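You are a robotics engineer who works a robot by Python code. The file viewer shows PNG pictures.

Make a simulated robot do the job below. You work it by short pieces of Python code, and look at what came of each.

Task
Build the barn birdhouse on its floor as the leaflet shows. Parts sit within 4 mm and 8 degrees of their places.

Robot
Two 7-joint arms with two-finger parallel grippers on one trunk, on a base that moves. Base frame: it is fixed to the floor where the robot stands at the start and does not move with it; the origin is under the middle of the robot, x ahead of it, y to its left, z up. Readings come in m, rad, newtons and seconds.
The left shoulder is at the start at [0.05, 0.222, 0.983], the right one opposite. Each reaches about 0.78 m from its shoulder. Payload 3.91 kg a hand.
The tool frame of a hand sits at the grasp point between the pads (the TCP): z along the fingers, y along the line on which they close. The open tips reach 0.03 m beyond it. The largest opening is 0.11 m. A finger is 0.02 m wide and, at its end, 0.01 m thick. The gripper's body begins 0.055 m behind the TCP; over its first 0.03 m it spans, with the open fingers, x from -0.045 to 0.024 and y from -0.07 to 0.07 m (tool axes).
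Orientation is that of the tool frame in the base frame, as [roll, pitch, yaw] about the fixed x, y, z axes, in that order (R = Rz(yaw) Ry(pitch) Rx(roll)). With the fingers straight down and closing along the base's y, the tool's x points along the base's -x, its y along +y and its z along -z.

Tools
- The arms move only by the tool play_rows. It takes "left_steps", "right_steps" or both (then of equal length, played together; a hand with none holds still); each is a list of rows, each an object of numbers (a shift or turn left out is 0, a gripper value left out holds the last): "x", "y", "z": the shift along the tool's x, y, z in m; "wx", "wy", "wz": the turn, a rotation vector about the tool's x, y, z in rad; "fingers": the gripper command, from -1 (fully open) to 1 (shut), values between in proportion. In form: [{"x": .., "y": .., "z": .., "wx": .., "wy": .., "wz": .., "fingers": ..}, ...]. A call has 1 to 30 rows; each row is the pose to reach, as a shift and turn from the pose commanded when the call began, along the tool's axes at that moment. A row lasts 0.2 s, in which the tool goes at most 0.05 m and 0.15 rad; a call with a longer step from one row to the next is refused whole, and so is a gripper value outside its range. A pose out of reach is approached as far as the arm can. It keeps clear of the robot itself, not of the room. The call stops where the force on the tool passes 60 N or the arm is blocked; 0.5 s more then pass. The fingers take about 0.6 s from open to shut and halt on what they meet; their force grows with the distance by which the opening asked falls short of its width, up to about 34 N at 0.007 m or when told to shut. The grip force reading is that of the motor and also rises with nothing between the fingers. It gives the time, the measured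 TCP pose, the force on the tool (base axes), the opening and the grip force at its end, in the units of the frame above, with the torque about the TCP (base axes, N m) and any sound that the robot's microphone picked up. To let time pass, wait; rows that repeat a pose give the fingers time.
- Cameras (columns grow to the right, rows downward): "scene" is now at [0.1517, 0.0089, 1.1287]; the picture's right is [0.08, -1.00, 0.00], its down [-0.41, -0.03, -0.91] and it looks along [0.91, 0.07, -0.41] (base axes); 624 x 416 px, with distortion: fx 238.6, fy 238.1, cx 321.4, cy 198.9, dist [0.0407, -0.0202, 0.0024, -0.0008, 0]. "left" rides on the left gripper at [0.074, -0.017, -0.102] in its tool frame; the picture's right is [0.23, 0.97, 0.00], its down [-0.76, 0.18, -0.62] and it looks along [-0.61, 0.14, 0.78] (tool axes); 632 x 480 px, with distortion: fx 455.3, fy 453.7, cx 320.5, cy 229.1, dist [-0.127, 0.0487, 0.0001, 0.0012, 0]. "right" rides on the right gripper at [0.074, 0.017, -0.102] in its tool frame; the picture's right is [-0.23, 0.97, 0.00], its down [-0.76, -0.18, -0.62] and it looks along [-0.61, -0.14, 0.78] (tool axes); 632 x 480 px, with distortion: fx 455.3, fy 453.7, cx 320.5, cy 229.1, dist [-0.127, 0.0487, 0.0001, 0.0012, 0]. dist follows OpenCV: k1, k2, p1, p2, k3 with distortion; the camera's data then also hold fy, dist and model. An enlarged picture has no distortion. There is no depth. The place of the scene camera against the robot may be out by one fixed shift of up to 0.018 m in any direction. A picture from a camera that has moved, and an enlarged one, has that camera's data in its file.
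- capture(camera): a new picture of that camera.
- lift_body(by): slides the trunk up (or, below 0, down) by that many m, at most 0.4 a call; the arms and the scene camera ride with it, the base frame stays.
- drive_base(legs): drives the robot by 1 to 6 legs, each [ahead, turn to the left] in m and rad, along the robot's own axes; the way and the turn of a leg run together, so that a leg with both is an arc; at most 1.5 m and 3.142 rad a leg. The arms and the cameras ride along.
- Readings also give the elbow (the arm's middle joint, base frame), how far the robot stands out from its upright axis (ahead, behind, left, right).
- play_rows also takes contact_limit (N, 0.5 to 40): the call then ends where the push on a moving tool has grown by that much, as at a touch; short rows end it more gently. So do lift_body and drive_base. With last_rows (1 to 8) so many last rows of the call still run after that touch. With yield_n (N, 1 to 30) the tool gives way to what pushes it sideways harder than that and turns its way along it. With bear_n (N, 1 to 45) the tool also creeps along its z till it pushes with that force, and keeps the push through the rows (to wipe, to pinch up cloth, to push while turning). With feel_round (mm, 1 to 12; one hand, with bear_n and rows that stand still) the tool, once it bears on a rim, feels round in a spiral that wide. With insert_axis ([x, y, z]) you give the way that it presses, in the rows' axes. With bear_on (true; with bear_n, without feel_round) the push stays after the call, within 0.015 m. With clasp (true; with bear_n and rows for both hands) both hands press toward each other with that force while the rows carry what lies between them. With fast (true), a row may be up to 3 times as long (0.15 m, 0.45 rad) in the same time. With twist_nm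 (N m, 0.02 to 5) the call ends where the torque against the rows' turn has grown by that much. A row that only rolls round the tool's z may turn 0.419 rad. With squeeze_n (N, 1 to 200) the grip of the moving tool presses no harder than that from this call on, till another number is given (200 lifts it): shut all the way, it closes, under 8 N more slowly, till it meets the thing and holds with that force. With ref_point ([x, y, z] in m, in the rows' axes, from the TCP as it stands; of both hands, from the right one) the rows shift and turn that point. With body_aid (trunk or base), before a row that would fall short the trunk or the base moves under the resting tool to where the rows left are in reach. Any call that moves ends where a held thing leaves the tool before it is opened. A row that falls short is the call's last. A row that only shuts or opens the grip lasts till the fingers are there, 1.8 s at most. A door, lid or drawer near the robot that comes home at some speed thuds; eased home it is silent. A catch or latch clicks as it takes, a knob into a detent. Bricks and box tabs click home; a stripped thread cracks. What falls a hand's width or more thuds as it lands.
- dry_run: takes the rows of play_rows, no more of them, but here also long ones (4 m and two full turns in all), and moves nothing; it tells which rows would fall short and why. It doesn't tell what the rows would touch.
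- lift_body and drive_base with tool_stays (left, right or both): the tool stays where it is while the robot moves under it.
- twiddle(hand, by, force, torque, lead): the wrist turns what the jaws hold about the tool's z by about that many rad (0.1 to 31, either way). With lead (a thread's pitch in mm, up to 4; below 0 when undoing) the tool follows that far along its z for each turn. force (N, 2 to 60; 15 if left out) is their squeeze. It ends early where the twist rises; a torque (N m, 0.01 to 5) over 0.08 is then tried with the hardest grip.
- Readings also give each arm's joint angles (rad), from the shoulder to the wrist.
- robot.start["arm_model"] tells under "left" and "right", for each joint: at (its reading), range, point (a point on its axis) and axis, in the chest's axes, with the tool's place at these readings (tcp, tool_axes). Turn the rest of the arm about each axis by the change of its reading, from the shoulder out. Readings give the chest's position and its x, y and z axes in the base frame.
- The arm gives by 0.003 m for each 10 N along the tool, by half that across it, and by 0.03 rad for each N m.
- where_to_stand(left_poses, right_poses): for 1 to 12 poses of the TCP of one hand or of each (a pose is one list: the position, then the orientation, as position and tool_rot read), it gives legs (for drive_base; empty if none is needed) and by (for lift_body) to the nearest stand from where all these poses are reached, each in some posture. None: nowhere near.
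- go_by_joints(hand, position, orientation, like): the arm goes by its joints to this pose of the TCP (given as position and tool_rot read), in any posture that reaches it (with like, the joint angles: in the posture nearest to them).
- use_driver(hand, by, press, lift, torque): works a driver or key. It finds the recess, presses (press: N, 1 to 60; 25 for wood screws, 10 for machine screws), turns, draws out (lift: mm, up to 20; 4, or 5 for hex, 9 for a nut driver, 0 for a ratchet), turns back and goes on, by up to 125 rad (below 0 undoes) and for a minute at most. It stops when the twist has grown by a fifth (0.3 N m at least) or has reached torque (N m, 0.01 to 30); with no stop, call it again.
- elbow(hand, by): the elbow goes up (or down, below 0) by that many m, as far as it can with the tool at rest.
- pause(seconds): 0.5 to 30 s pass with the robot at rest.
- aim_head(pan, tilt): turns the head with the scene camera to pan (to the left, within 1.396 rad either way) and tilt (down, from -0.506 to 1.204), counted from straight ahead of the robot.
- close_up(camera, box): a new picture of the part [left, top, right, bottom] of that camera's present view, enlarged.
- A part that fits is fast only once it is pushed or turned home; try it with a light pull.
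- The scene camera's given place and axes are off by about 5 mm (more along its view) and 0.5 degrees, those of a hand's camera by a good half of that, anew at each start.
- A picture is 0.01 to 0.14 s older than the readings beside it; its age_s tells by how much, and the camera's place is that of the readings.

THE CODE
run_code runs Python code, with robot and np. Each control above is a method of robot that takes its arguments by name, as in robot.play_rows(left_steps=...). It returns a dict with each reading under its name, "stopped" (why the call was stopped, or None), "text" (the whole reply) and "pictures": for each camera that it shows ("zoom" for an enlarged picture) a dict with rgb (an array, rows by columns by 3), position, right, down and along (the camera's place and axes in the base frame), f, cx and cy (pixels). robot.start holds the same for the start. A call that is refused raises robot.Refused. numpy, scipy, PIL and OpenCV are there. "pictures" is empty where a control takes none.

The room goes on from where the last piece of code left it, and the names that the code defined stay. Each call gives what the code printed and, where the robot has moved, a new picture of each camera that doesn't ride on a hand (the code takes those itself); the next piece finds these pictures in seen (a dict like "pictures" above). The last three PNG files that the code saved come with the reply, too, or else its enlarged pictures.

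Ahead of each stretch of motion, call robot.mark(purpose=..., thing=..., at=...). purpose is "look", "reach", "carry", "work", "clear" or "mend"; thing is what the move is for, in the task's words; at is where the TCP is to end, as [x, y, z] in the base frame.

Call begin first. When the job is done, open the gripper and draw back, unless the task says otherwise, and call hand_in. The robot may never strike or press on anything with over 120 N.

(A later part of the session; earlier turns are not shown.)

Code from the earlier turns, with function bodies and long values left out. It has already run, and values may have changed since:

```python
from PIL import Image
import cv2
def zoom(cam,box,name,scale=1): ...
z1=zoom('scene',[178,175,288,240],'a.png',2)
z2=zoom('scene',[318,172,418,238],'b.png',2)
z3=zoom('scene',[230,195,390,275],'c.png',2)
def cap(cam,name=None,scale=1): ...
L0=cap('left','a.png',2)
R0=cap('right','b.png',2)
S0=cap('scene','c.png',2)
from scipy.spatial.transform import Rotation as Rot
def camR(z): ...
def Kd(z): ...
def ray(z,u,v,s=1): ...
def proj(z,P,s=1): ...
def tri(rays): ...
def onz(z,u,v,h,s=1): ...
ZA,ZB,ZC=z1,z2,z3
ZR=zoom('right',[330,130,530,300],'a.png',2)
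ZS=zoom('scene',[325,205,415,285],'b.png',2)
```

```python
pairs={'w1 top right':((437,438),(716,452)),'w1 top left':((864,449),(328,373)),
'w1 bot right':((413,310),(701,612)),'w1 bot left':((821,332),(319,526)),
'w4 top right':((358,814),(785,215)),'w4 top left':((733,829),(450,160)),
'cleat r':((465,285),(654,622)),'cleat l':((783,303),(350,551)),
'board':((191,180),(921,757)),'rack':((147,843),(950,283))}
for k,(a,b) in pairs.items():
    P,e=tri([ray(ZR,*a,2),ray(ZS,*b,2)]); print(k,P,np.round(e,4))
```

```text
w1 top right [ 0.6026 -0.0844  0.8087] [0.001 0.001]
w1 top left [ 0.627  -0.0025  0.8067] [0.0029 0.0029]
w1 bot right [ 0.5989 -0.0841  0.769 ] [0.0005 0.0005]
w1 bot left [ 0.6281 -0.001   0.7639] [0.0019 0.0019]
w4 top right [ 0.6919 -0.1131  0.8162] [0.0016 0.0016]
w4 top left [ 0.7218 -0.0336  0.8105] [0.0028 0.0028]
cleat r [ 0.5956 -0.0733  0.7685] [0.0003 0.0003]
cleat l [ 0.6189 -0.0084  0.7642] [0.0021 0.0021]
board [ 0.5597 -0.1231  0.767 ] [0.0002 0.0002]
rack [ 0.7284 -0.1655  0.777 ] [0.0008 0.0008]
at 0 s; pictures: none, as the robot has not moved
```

```python
zb=0.768
def vert(z,ub,vb,ut,vt,h,s=2):
    P=onz(z,ub,vb,h,s); o,d=ray(z,ut,vt,s)
    t=np.dot(P[:2]-o[:2],d[:2])/np.dot(d[:2],d[:2]); return P,(o+t*d)[2]-h
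P,fh=vert(ZC,585,526,584,476,zb); print('floor corner',P,fh)
print(vert(ZC,82,408,75,362,zb))
zf=zb+fh
F={k:onz(ZC,*p,zf,2) for k,p in dict(nl=(75,362),nr=(584,476),fr=(747,269),fl=(305,192)).items()}
H={k:onz(ZC,*p,zf,2) for k,p in dict(nl=(173,341),nr=(547,421),fr=(662,288),fl=(323,225)).items()}
print(F);print(H)
C=np.mean(list(H.values()),0)
v=(H['nl']-H['nr']+H['fl']-H['fr']);u=(H['fl']-H['nl']+H['fr']-H['nr'])
print(C,np.linalg.norm(u)/2,np.linalg.norm(v)/2,np.degrees(np.arctan2(u[1],u[0])),np.degrees(np.arctan2(-v[0],v[1])))
th=np.arctan2(-v[0],v[1])
Rb=Rot.from_euler('z',th).as_matrix()
def B(P): return (P-np.array([C[0],C[1],zb]))@Rb
for k in F: print(k,B(F[k]),B(H[k]))
def sh(n,z,ub,vb,ut,vt,h=zb):
    P,hh=vert(z,ub,vb,ut,vt,h); print(n,B(P),round(hh,4))
sh('door r',ZA,510,657,484,510); sh('door l',ZA,104,563,72,428)
sh('plain r',ZA,607,591,586,450); sh('win1',ZA,696,531,678,394); sh('win2',ZA,777,475,760,342)
sh('ridge r',ZA,1172,311,1163,222)
sh('short r',ZS,701,612,716,455);sh('short l',ZS,319,526,322,378)
sh('rack',ZS,950,283,957,236)
for n,(a,b) in enumerate([((100,523),(100,163)),((291,555),(302,189)),((490,590),(513,217)),((700,626),(735,246))]):
    sh('post%d'%n,ZB,*a,*b,zb+0.016)
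for n,(a,b) in enumerate([((177,532),(181,168)),((371,566),(383,195)),((573,602),(597,223)),((784,639),(824,252))]):
    sh('post%d'%n,ZB,*a,*b,zb+0.016)
sh('cupola',ZB,979,211,989,129); sh('cupola l',ZB,886,202,892,122)
for p in [(454,216),(1118,308),(1133,245),(515,164),(92,463),(852,538),(893,406)]: print(p,B(onz(ZB,*p,zb+0.02,2)))
print('cap',B(onz(ZA,1108,150,zb+0.025,2)))
print('gables',B(onz(ZA,804,398,zb,2)),B(onz(ZA,893,342,zb,2)))
print('leaflet',B(onz(ZA,845,132,zb,2)),B(onz(ZB,297,295,zb,2)))
print('robot',B(np.array([0,0,0.])))
```

```text
floor corner [0.6432 0.0892 0.768 ] 0.01915504122872358
(array([0.6981, 0.2771, 0.768 ]), np.float64(0.018908151332921674))
{'nl': array([0.6978, 0.2768, 0.7872]), 'nr': array([0.6432, 0.089 , 0.7872]), 'fr': array([0.7851, 0.0462, 0.7872]), 'fl': array([0.8379, 0.2342, 0.7872])}
{'nl': array([0.7146, 0.2475, 0.7872]), 'nr': array([0.6737, 0.1057, 0.7872]), 'fr': array([0.7675, 0.0771, 0.7872]), 'fl': array([0.8087, 0.2186, 0.7872])}
[0.7411 0.1622 0.7872] 0.09822585312009367 0.14741344008203625 -17.016765853239733 -16.167826302861453
nl [-0.0735  0.098   0.0192] [-0.0492  0.0745  0.0192]
nr [-0.0736 -0.0976  0.0192] [-0.049  -0.073   0.0192]
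fr [ 0.0746 -0.0992  0.0192] [ 0.049  -0.0744  0.0192]
fl [0.0729 0.0961 0.0192] [0.0492 0.0729 0.0192]
door r [-0.0663  0.163   0.    ] 0.0417
door l [-0.0661  0.2982  0.    ] 0.0401
plain r [-0.0307  0.1625  0.    ] 0.0413
win1 [0.0046 0.1618 0.    ] 0.0414
win2 [0.0401 0.1616 0.    ] 0.0415
ridge r [0.1807 0.1135 0.    ] 0.031
short r [-0.0664 -0.2756  0.    ] 0.0419
short l [-0.0671 -0.1877  0.    ] 0.041
rack [ 0.095  -0.3177  0.    ] 0.0148
post0 [ 0.0964 -0.0917  0.016 ] 0.0952
post1 [ 0.0971 -0.1407  0.016 ] 0.0952
post2 [ 0.097  -0.1898  0.016 ] 0.0952
post3 [ 0.0974 -0.2393  0.016 ] 0.0952
post0 [ 0.0986 -0.1111  0.016 ] 0.0958
post1 [ 0.0986 -0.1603  0.016 ] 0.0958
post2 [ 0.0982 -0.2094  0.016 ] 0.096
post3 [ 0.0981 -0.2584  0.016 ] 0.0963
cupola [ 0.4324 -0.2756  0.    ] 0.0284
cupola l [ 0.4299 -0.2463  0.    ] 0.0278
(454, 216) [ 0.3181 -0.1274  0.02  ]
(1118, 308) [ 0.316  -0.3211  0.02  ]
(1133, 245) [ 0.3672 -0.3231  0.02  ]
(515, 164) [ 0.3689 -0.1351  0.02  ]
(92, 463) [ 0.1194 -0.0813  0.02  ]
(852, 538) [ 0.1464 -0.2674  0.02  ]
(893, 406) [ 0.2265 -0.2684  0.02  ]
cap [0.2442 0.1725 0.025 ]
gables [0.0849 0.1851 0.    ] [0.1286 0.1836 0.    ]
leaflet [0.283  0.3111 0.    ] [ 0.2871 -0.0872  0.    ]
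robot [-0.6666 -0.3622 -0.768 ]
at 0 s; pictures: none, as the robot has not moved
```

```python
robot.mark(purpose='look',thing='birdhouse parts and the room before the table',at=[0.3876,-0.1157,1.0918])
r=robot.aim_head(pan=0.0,tilt=0.85)
print(r['text'])
S1=cap('scene','a.png',2)
print({k:v for k,v in S1.items() if k!='rgb'})
```

```text
t: 1.3
left_position: [0.3364, 0.2228, 0.9937]
left_tool_rot: [3.14, -0.001, -3.14]
left_force: [-0.3, -0.2, -0.7]
left_ft_torque: [-0.01, 0.01, 0.02]
left_finger_gap: 0.1099
left_finger_force: 0.1
left_joint angles: [-0.316, 2.346, 0.761, 1.998, 2.356, -1.517, 0.829]
left_elbow: [0.1295, 0.426, 1.1867]
right_position: [0.3876, -0.1157, 1.0918]
right_tool_rot: [-3.141, 0.0, 3.141]
right_force: [0.1, 0.3, -0.6]
right_ft_torque: [0.0, 0.02, 0.01]
right_finger_gap: 0.1099
right_finger_force: 0.0
right_joint angles: [2.222, 0.482, -1.457, 1.461, -0.995, 2.011, -1.995]
right_elbow: [0.2638, -0.3424, 1.1476]
trunk travel left (down, up): [-0.225, 0.257]
robot x, y, heading: [0.0037, -0.0004, 0.002]
stands out: [0.432, 0.293, 0.499, 0.408]
chest position: [-0.0003, -0.0001, 0.982]
chest axes: [[1.0, 0.0, 0.0], [0.0, 1.0, 0.0], [0.0, 0.0, 1.0]]
head pan, tilt: [0.002, 0.85]
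{'position': array([0.1324, 0.0001, 1.0842]), 'right': array([ 0.0011, -1.    ,  0.    ]), 'down': array([-0.7511, -0.0008, -0.6602]), 'along': array([ 0.6602,  0.0007, -0.7511]), 'f': 238.6, 'cx': 321.4, 'cy': 198.9, 'fy': 238.1, 'dist': array([ 0.0407, -0.0202,  0.0024, -0.0008,  0.    ]), 'model': 'radial', 'age_s': 0.038}
at 1 s; pictures: scene, a.png
```

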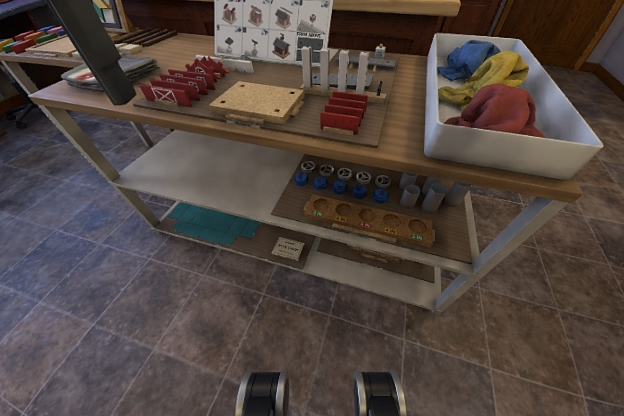

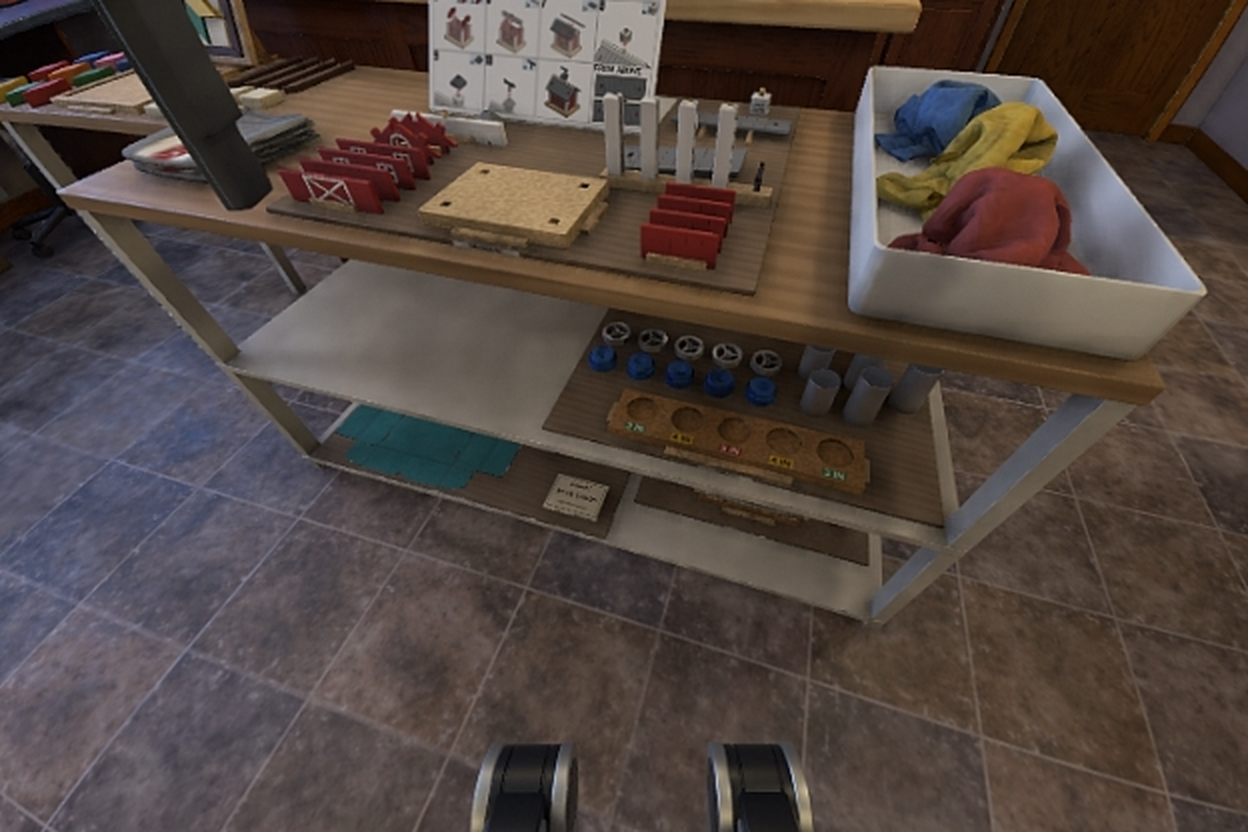

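```python
zk=zoom('scene',[215,340,425,416],'a.png',2)
for n,p,h in [('edge l',(60,190),0.76),('edge r',(1165,388),0.76),('leg r',(872,622),0.0),('leg r',(872,622),0.05),('leg l',(312,458),0.05),('shelf r',(950,555),0.42),('shelf l',(222,368),0.42),('board far',(800,108),zb)]:
    print(n,h,B(onz(S1,*p,h,2)))
for h in (0.0,0.1,0.3,0.5,0.6): print(h,onz(S1,525,744,h,2),onz(S1,473,800,h,2),onz(S1,578,800,h,2))
def W(u,v,z=0): return np.array([C[0],C[1],zb])+Rb@np.array([u,v,z])
def down(yaw): return [np.pi,0,np.pi+yaw]
for u,v in [(0.05,0.07),(0.107,-0.25),(0.19,-0.17),(0.34,-0.22),(0.44,-0.26)]:
    r=robot.where_to_stand(right_poses=[list(W(u,v,0.05))+down(th)])
    print(u,v,r['text'])
```

```text
edge l 0.76 [-0.1117  0.6787 -0.008 ]
edge r 0.76 [-0.12   -0.6966 -0.008 ]
leg r 0.0 [-0.0949 -0.701  -0.768 ]
leg r 0.05 [-0.1154 -0.6836 -0.718 ]
leg l 0.05 [-0.0981  0.6872 -0.718 ]
shelf r 0.42 [-0.1413 -0.6635 -0.348 ]
shelf l 0.42 [-0.1286  0.6384 -0.348 ]
board far 0.768 [ 0.5017 -0.326   0.    ]
0.0 [0.2448 0.2158 0.    ] [0.1681 0.2917 0.    ] [0.1674 0.1117 0.    ]
0.1 [0.2345 0.1959 0.1   ] [0.1648 0.2648 0.1   ] [0.1641 0.1014 0.1   ]
0.3 [0.2137 0.1561 0.3   ] [0.1582 0.211  0.3   ] [0.1577 0.0808 0.3   ]
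0.5 [0.193  0.1163 0.5   ] [0.1516 0.1572 0.5   ] [0.1512 0.0603 0.5   ]
0.6 [0.1826 0.0964 0.6   ] [0.1483 0.1303 0.6   ] [0.148 0.05  0.6  ]
0.05 0.07 legs: [[0.0, 0.644], [0.375, 0.0], [0.0, -0.382]]
by: 0.0
0.107 -0.25 legs: [[0.225, 0.0], [0.0, 0.262]]
by: 0.0
0.19 -0.17 legs: [[0.0, 0.464], [0.3354, 0.0], [0.0, -0.202]]
by: 0.0
0.34 -0.22 legs: [[0.0, 0.464], [0.3354, 0.0], [0.0, 0.583]]
by: 0.0
0.44 -0.26 legs: None
by: None
at 1 s; pictures: scene, a.png
```

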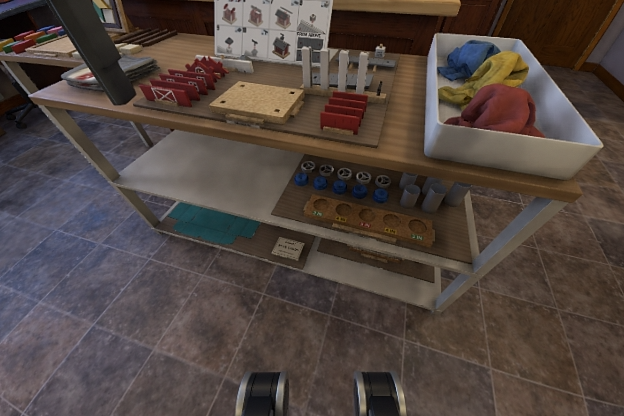

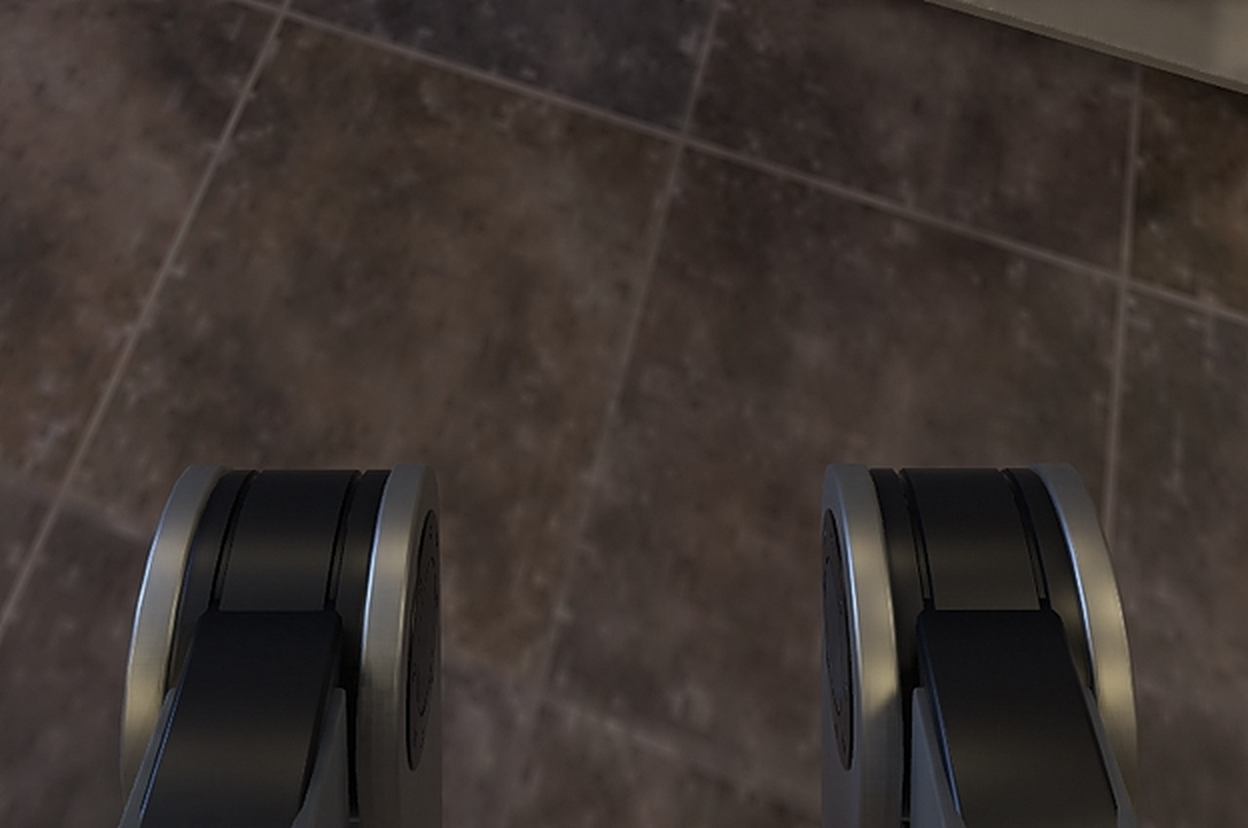

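```python
import time
from scipy.optimize import fsolve
th=np.radians(-16.4); Rb=Rot.from_euler('z',th).as_matrix()
s0=B(np.array([0.0037,-0.0004,0]))[:2]; e=np.array([-0.395,0.0]); rho=0.2
phi,L=fsolve(lambda x:[x[1]*np.cos(x[0])+rho*np.sin(x[0])-(e-s0)[0],x[1]*np.sin(x[0])+rho*(1-np.cos(x[0]))-(e-s0)[1]],[1.2,0.24])
legs=[[0,float(phi+th-0.002)],[float(L),0],[float(rho*phi),float(-phi)]]
print(legs,W(*e))
robot.mark(purpose='reach',thing='stand before the birdhouse floor',at=[float(x) for x in W(-0.01,-0.116,0.424)])
r=robot.lift_body(by=0.10); print(r['stopped'],r['stands out'])
r=robot.drive_base(legs=legs); print(r['text'])
print(B(np.array([*r['robot x, y, heading'][:2],0])))
```

```text
[[0, 0.9570824485577947], [0.24081918273779138, 0], [0.24906328917697296, -1.2453164458848647]] [0.3622 0.2738 0.768 ]
None [0.432, 0.293, 0.498, 0.407]
t: 14.7
left_position: [0.7361, 0.406, 1.0948]
left_tool_rot: [3.14, 0.002, 2.887]
left_force: [-0.5, -0.1, 0.4]
left_ft_torque: [0.01, -0.04, 0.0]
left_finger_gap: 0.1099
left_finger_force: 0.1
left_joint angles: [-0.311, 2.349, 0.761, 1.993, 2.361, -1.522, 0.827]
left_elbow: [0.5866, 0.6537, 1.283]
right_position: [0.699, 0.0654, 1.1934]
right_tool_rot: [3.14, 0.0, 2.884]
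right_force: [-0.2, -0.3, -0.5]
right_ft_torque: [-0.04, -0.02, 0.0]
right_finger_gap: 0.1099
right_finger_force: 0.2
right_joint angles: [2.224, 0.478, -1.452, 1.45, -0.995, 2.018, -1.997]
right_elbow: [0.5235, -0.1192, 1.2492]
trunk travel left (down, up): [-0.323, 0.16]
robot x, y, heading: [0.3531, 0.2762, -0.255]
stands out: [0.432, 0.293, 0.498, 0.407]
chest position: [0.3542, 0.2769, 1.0819]
chest axes: [[0.9675, -0.2528, 0.0], [0.2528, 0.9675, 0.0], [0.0, 0.0, 1.0]]
head pan, tilt: [0.002, 0.85]
stops so far: 1
stopped in leg 3: the robot was blocked (the scanner: something stands in the base's way); the commanded pose is now the measured one
[-0.4044 -0.0002 -0.768 ]
at 15 s; pictures: scene
```

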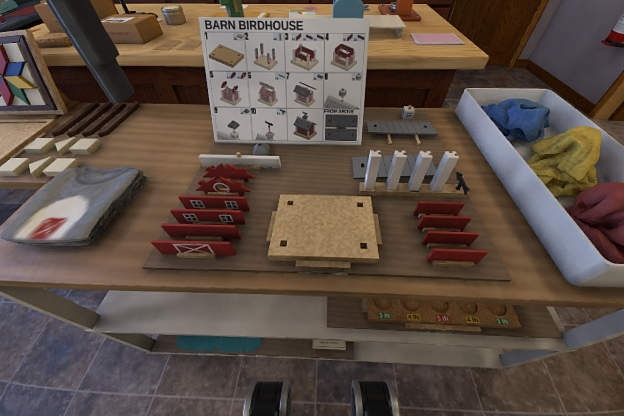

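```python
last=r
S2=cap('scene')
Z2f=zoom('scene',[262,186,388,270],'a.png',2)
Z2p=zoom('scene',[348,135,478,205],'b.png',2)
Z2r=zoom('scene',[355,96,450,156],'c.png',2)
print({k:v for k,v in Z2f.items() if k!='rgb'})
```

```text
{'position': array([0.482 , 0.2432, 1.1819]), 'right': array([-0.2518, -0.9678,  0.    ]), 'down': array([-0.7269,  0.1891, -0.6602]), 'along': array([ 0.6389, -0.1662, -0.7511]), 'f': 1178.4, 'cx': 294.1, 'cy': 63.8, 'age_s': 0.029}
at 15 s; pictures: a.png, b.png, c.png
```

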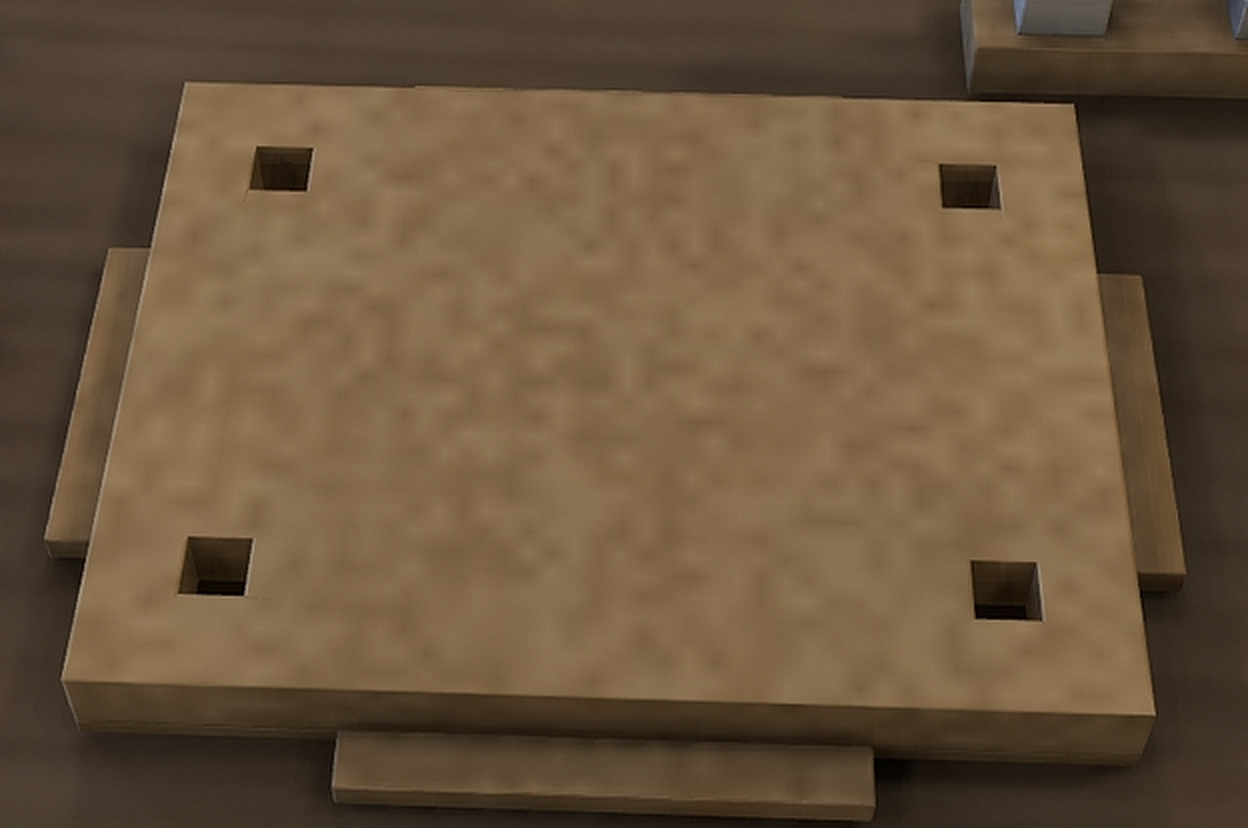

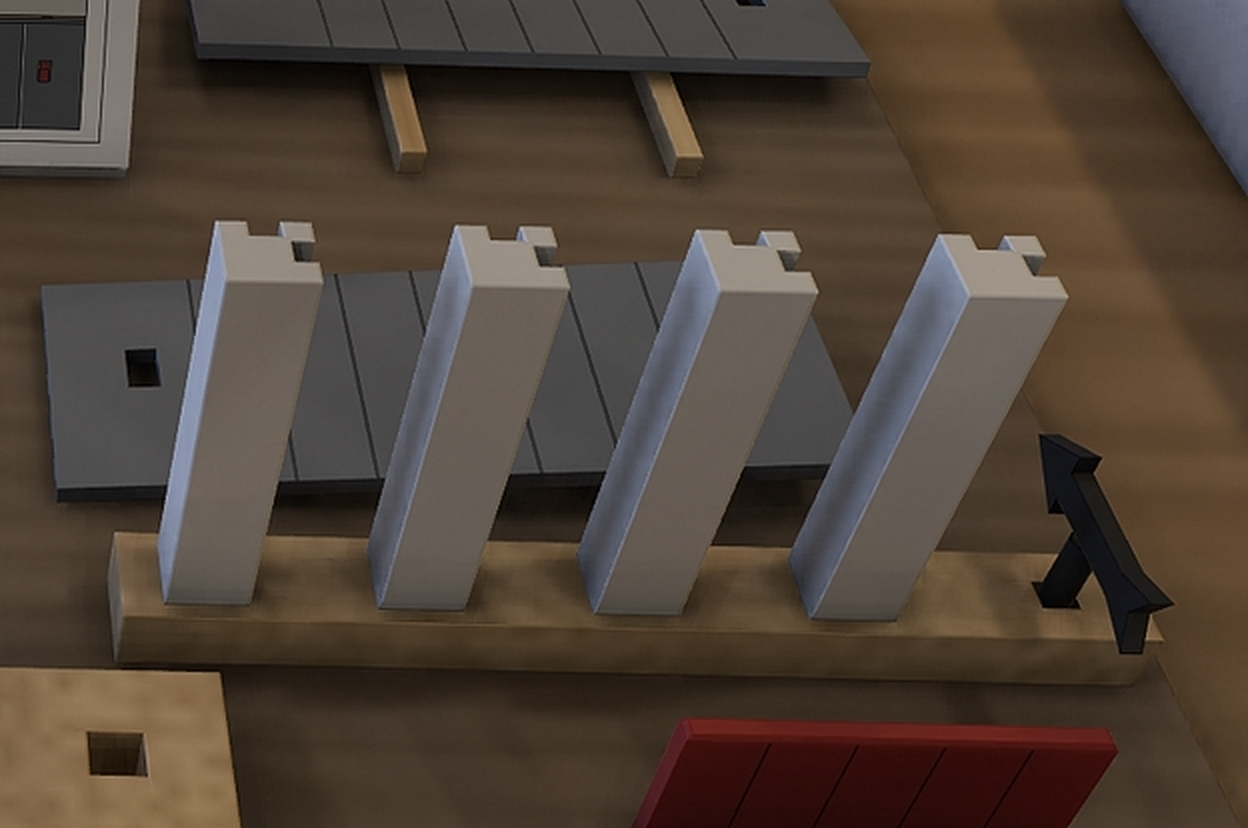

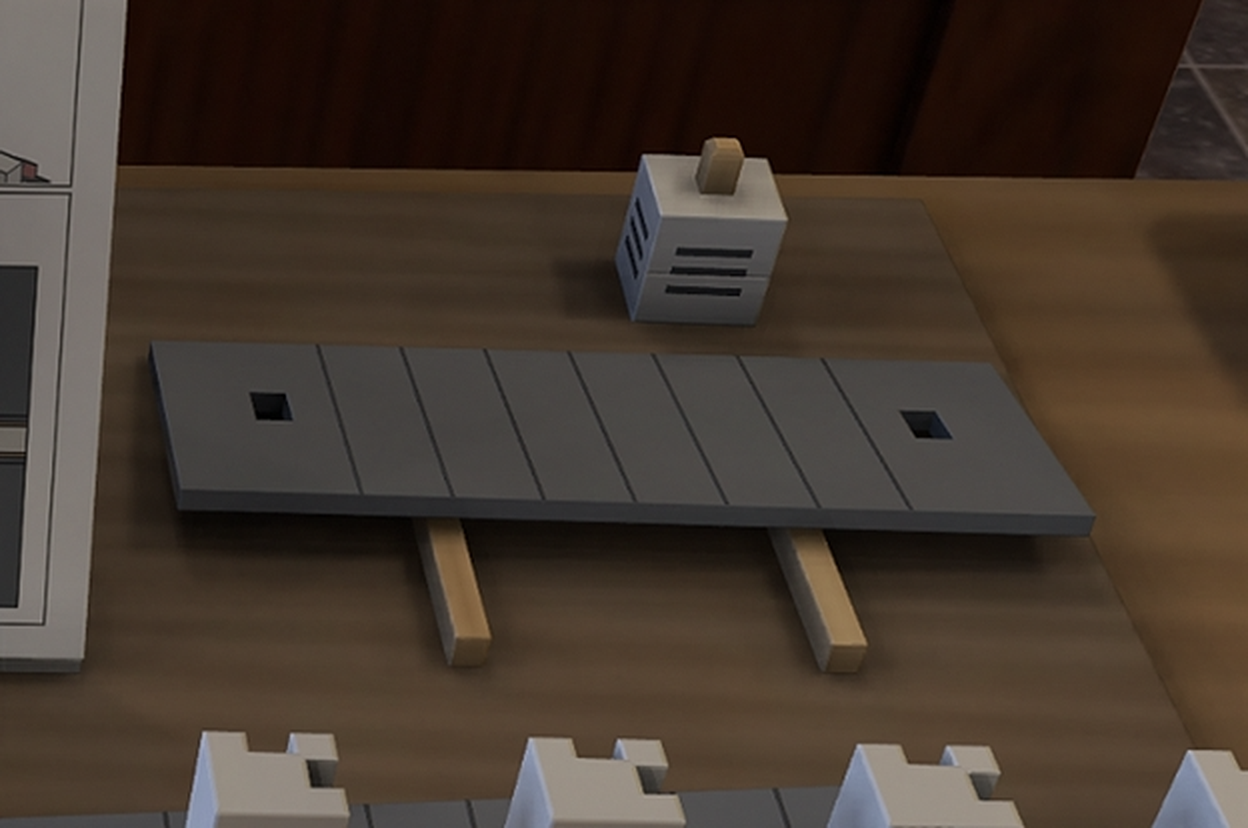

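```python
Z2g=zoom('scene',[185,138,290,208],'a.png',2)
Z2l=zoom('scene',[140,188,262,272],'b.png',2)
Z2s=zoom('scene',[400,165,520,285],'c.png',2)
```

```text
at 15 s; pictures: a.png, b.png, c.png
```

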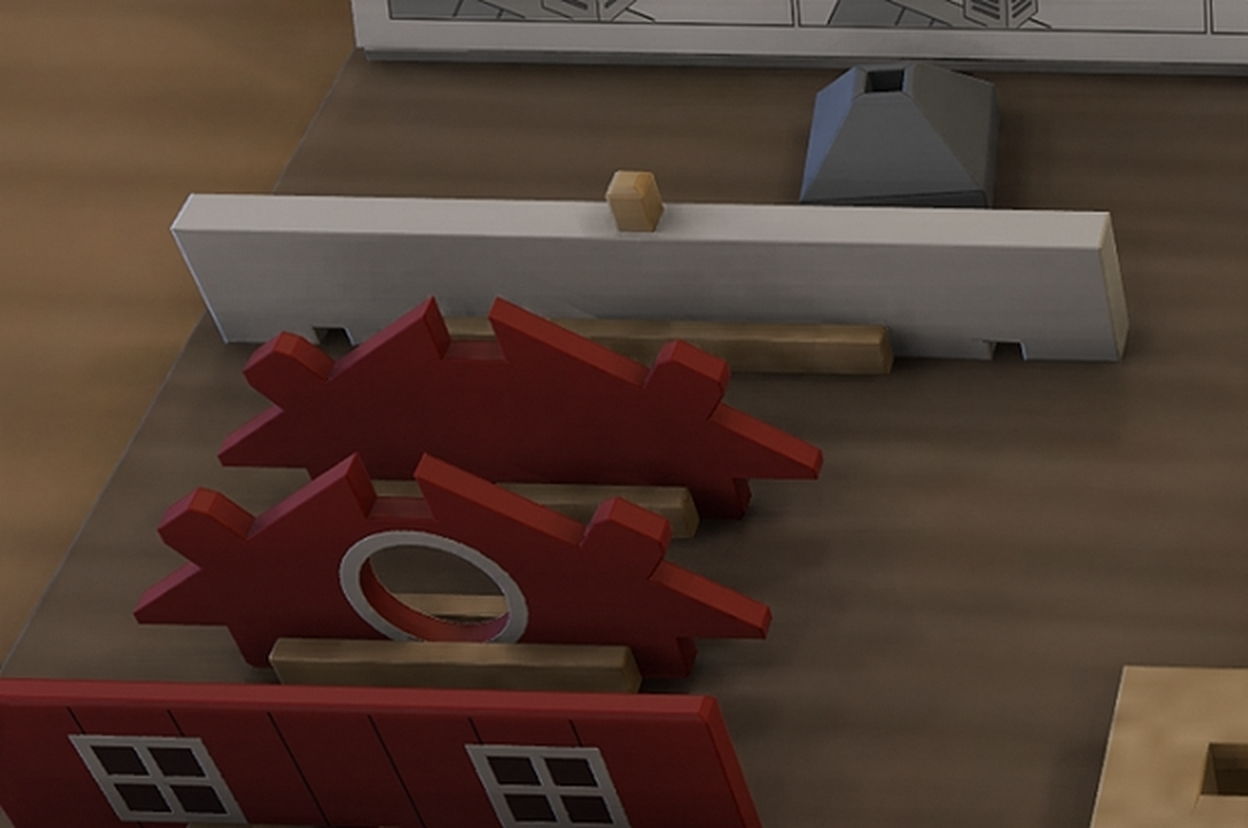

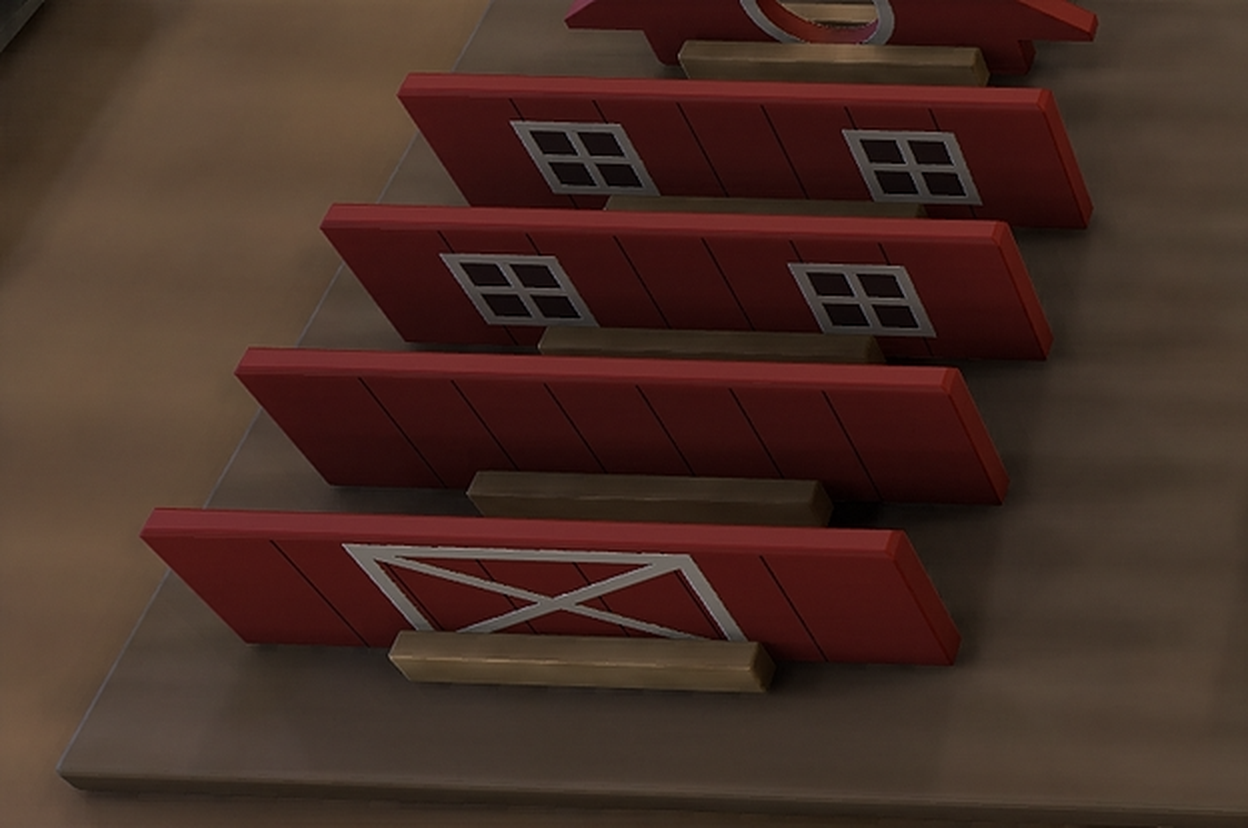

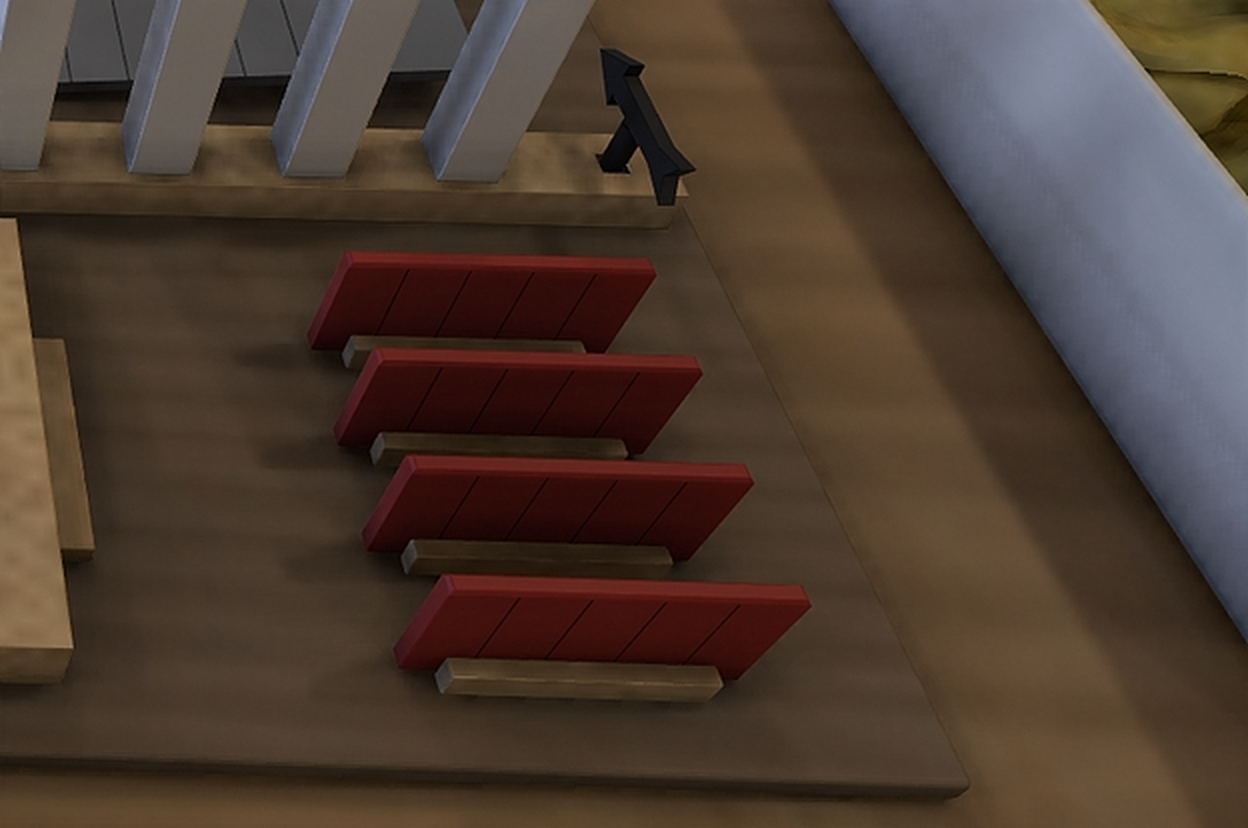

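```python
L2=cap('left','a.png',2); R2=cap('right','b.png',2)
Zl=zoom('scene',[198,15,370,146],'c.png',2)
```

```text
at 15 s; pictures: a.png, b.png, c.png
```

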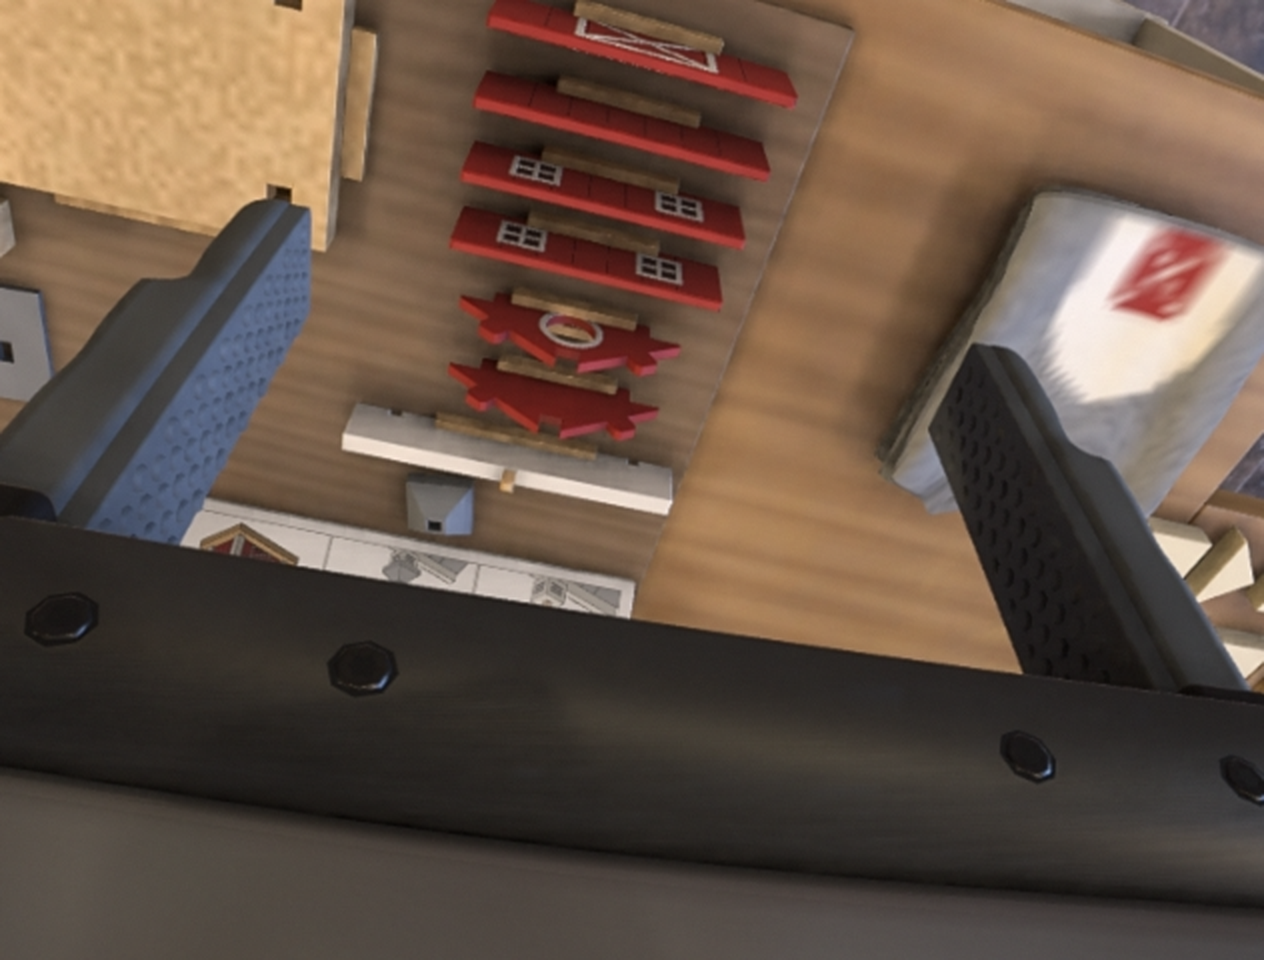

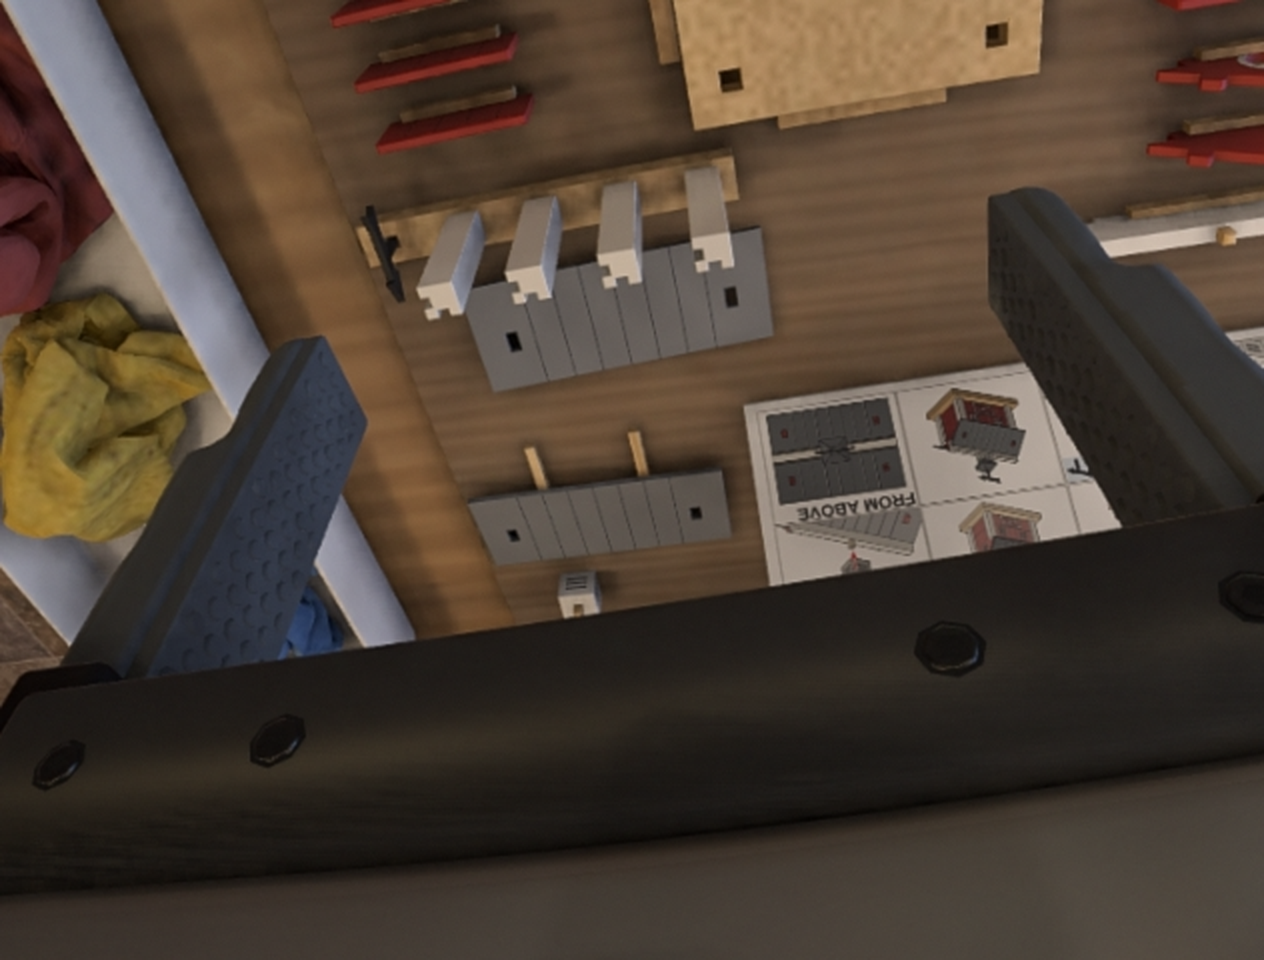

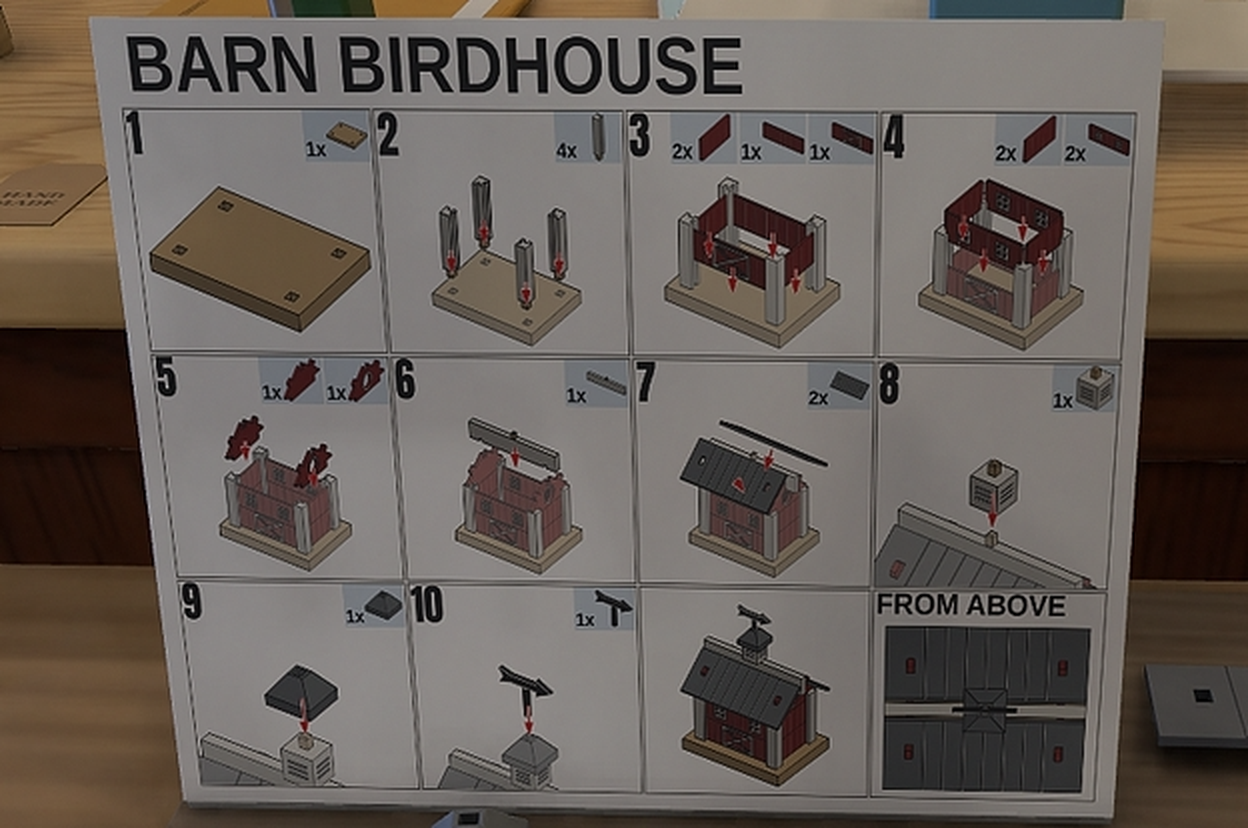

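```python
R2a=zoom('right',[320,0,540,167],'a.png',2)
R2b=zoom('right',[170,60,390,227],'b.png',2)
L2a=zoom('left',[110,0,400,220],'c.png',2)
def Rrpy(a): return Rot.from_euler('xyz',a).as_matrix()
for h,z,rr in (('left',L0,robot.start),('left',L2,last),('right',R0,robot.start),('right',R2,last)):
    Rt=Rrpy(rr[h+'_tool_rot']); print(h,(z['position']-np.array(rr[h+'_position']))@Rt, (Rt.T@camR(z)).T.ravel())
for h,z in (('left',L0),('right',R0)):
    m=robot.start['arm_model'][h]; Rt=np.array(m['tool_axes']).T
    print(h,(z['position']-np.array(m['tcp'])-np.array(robot.start['chest position']))@Rt,(Rt.T@camR(z)).T.ravel())
```

```text
left [ 0.0734 -0.0168 -0.1039] [ 0.2279  0.9737  0.0019 -0.7608  0.1793 -0.6237 -0.6076  0.1407  0.7817]
left [ 0.0746 -0.0158 -0.1018] [ 0.2276  0.9738  0.0011 -0.763   0.179  -0.6211 -0.605   0.1405  0.7837]
right [ 0.0749  0.0167 -0.1036] [-0.2294  0.9733  0.0007 -0.7613 -0.1789 -0.6232 -0.6064 -0.1435  0.7821]
right [ 0.0756  0.0181 -0.1008] [-0.2271  0.9739  0.0014 -0.7614 -0.1767 -0.6237 -0.6072 -0.1427  0.7816]
left [ 0.0735 -0.0167 -0.1042] [ 0.2277  0.9737  0.     -0.762   0.1782 -0.6226 -0.6062  0.1417  0.7825]
right [ 0.0736  0.0175 -0.1038] [-0.2287  0.9735  0.0021 -0.7616 -0.1776 -0.6232 -0.6063 -0.1441  0.7821]
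at 15 s; pictures: a.png, b.png, c.png
```

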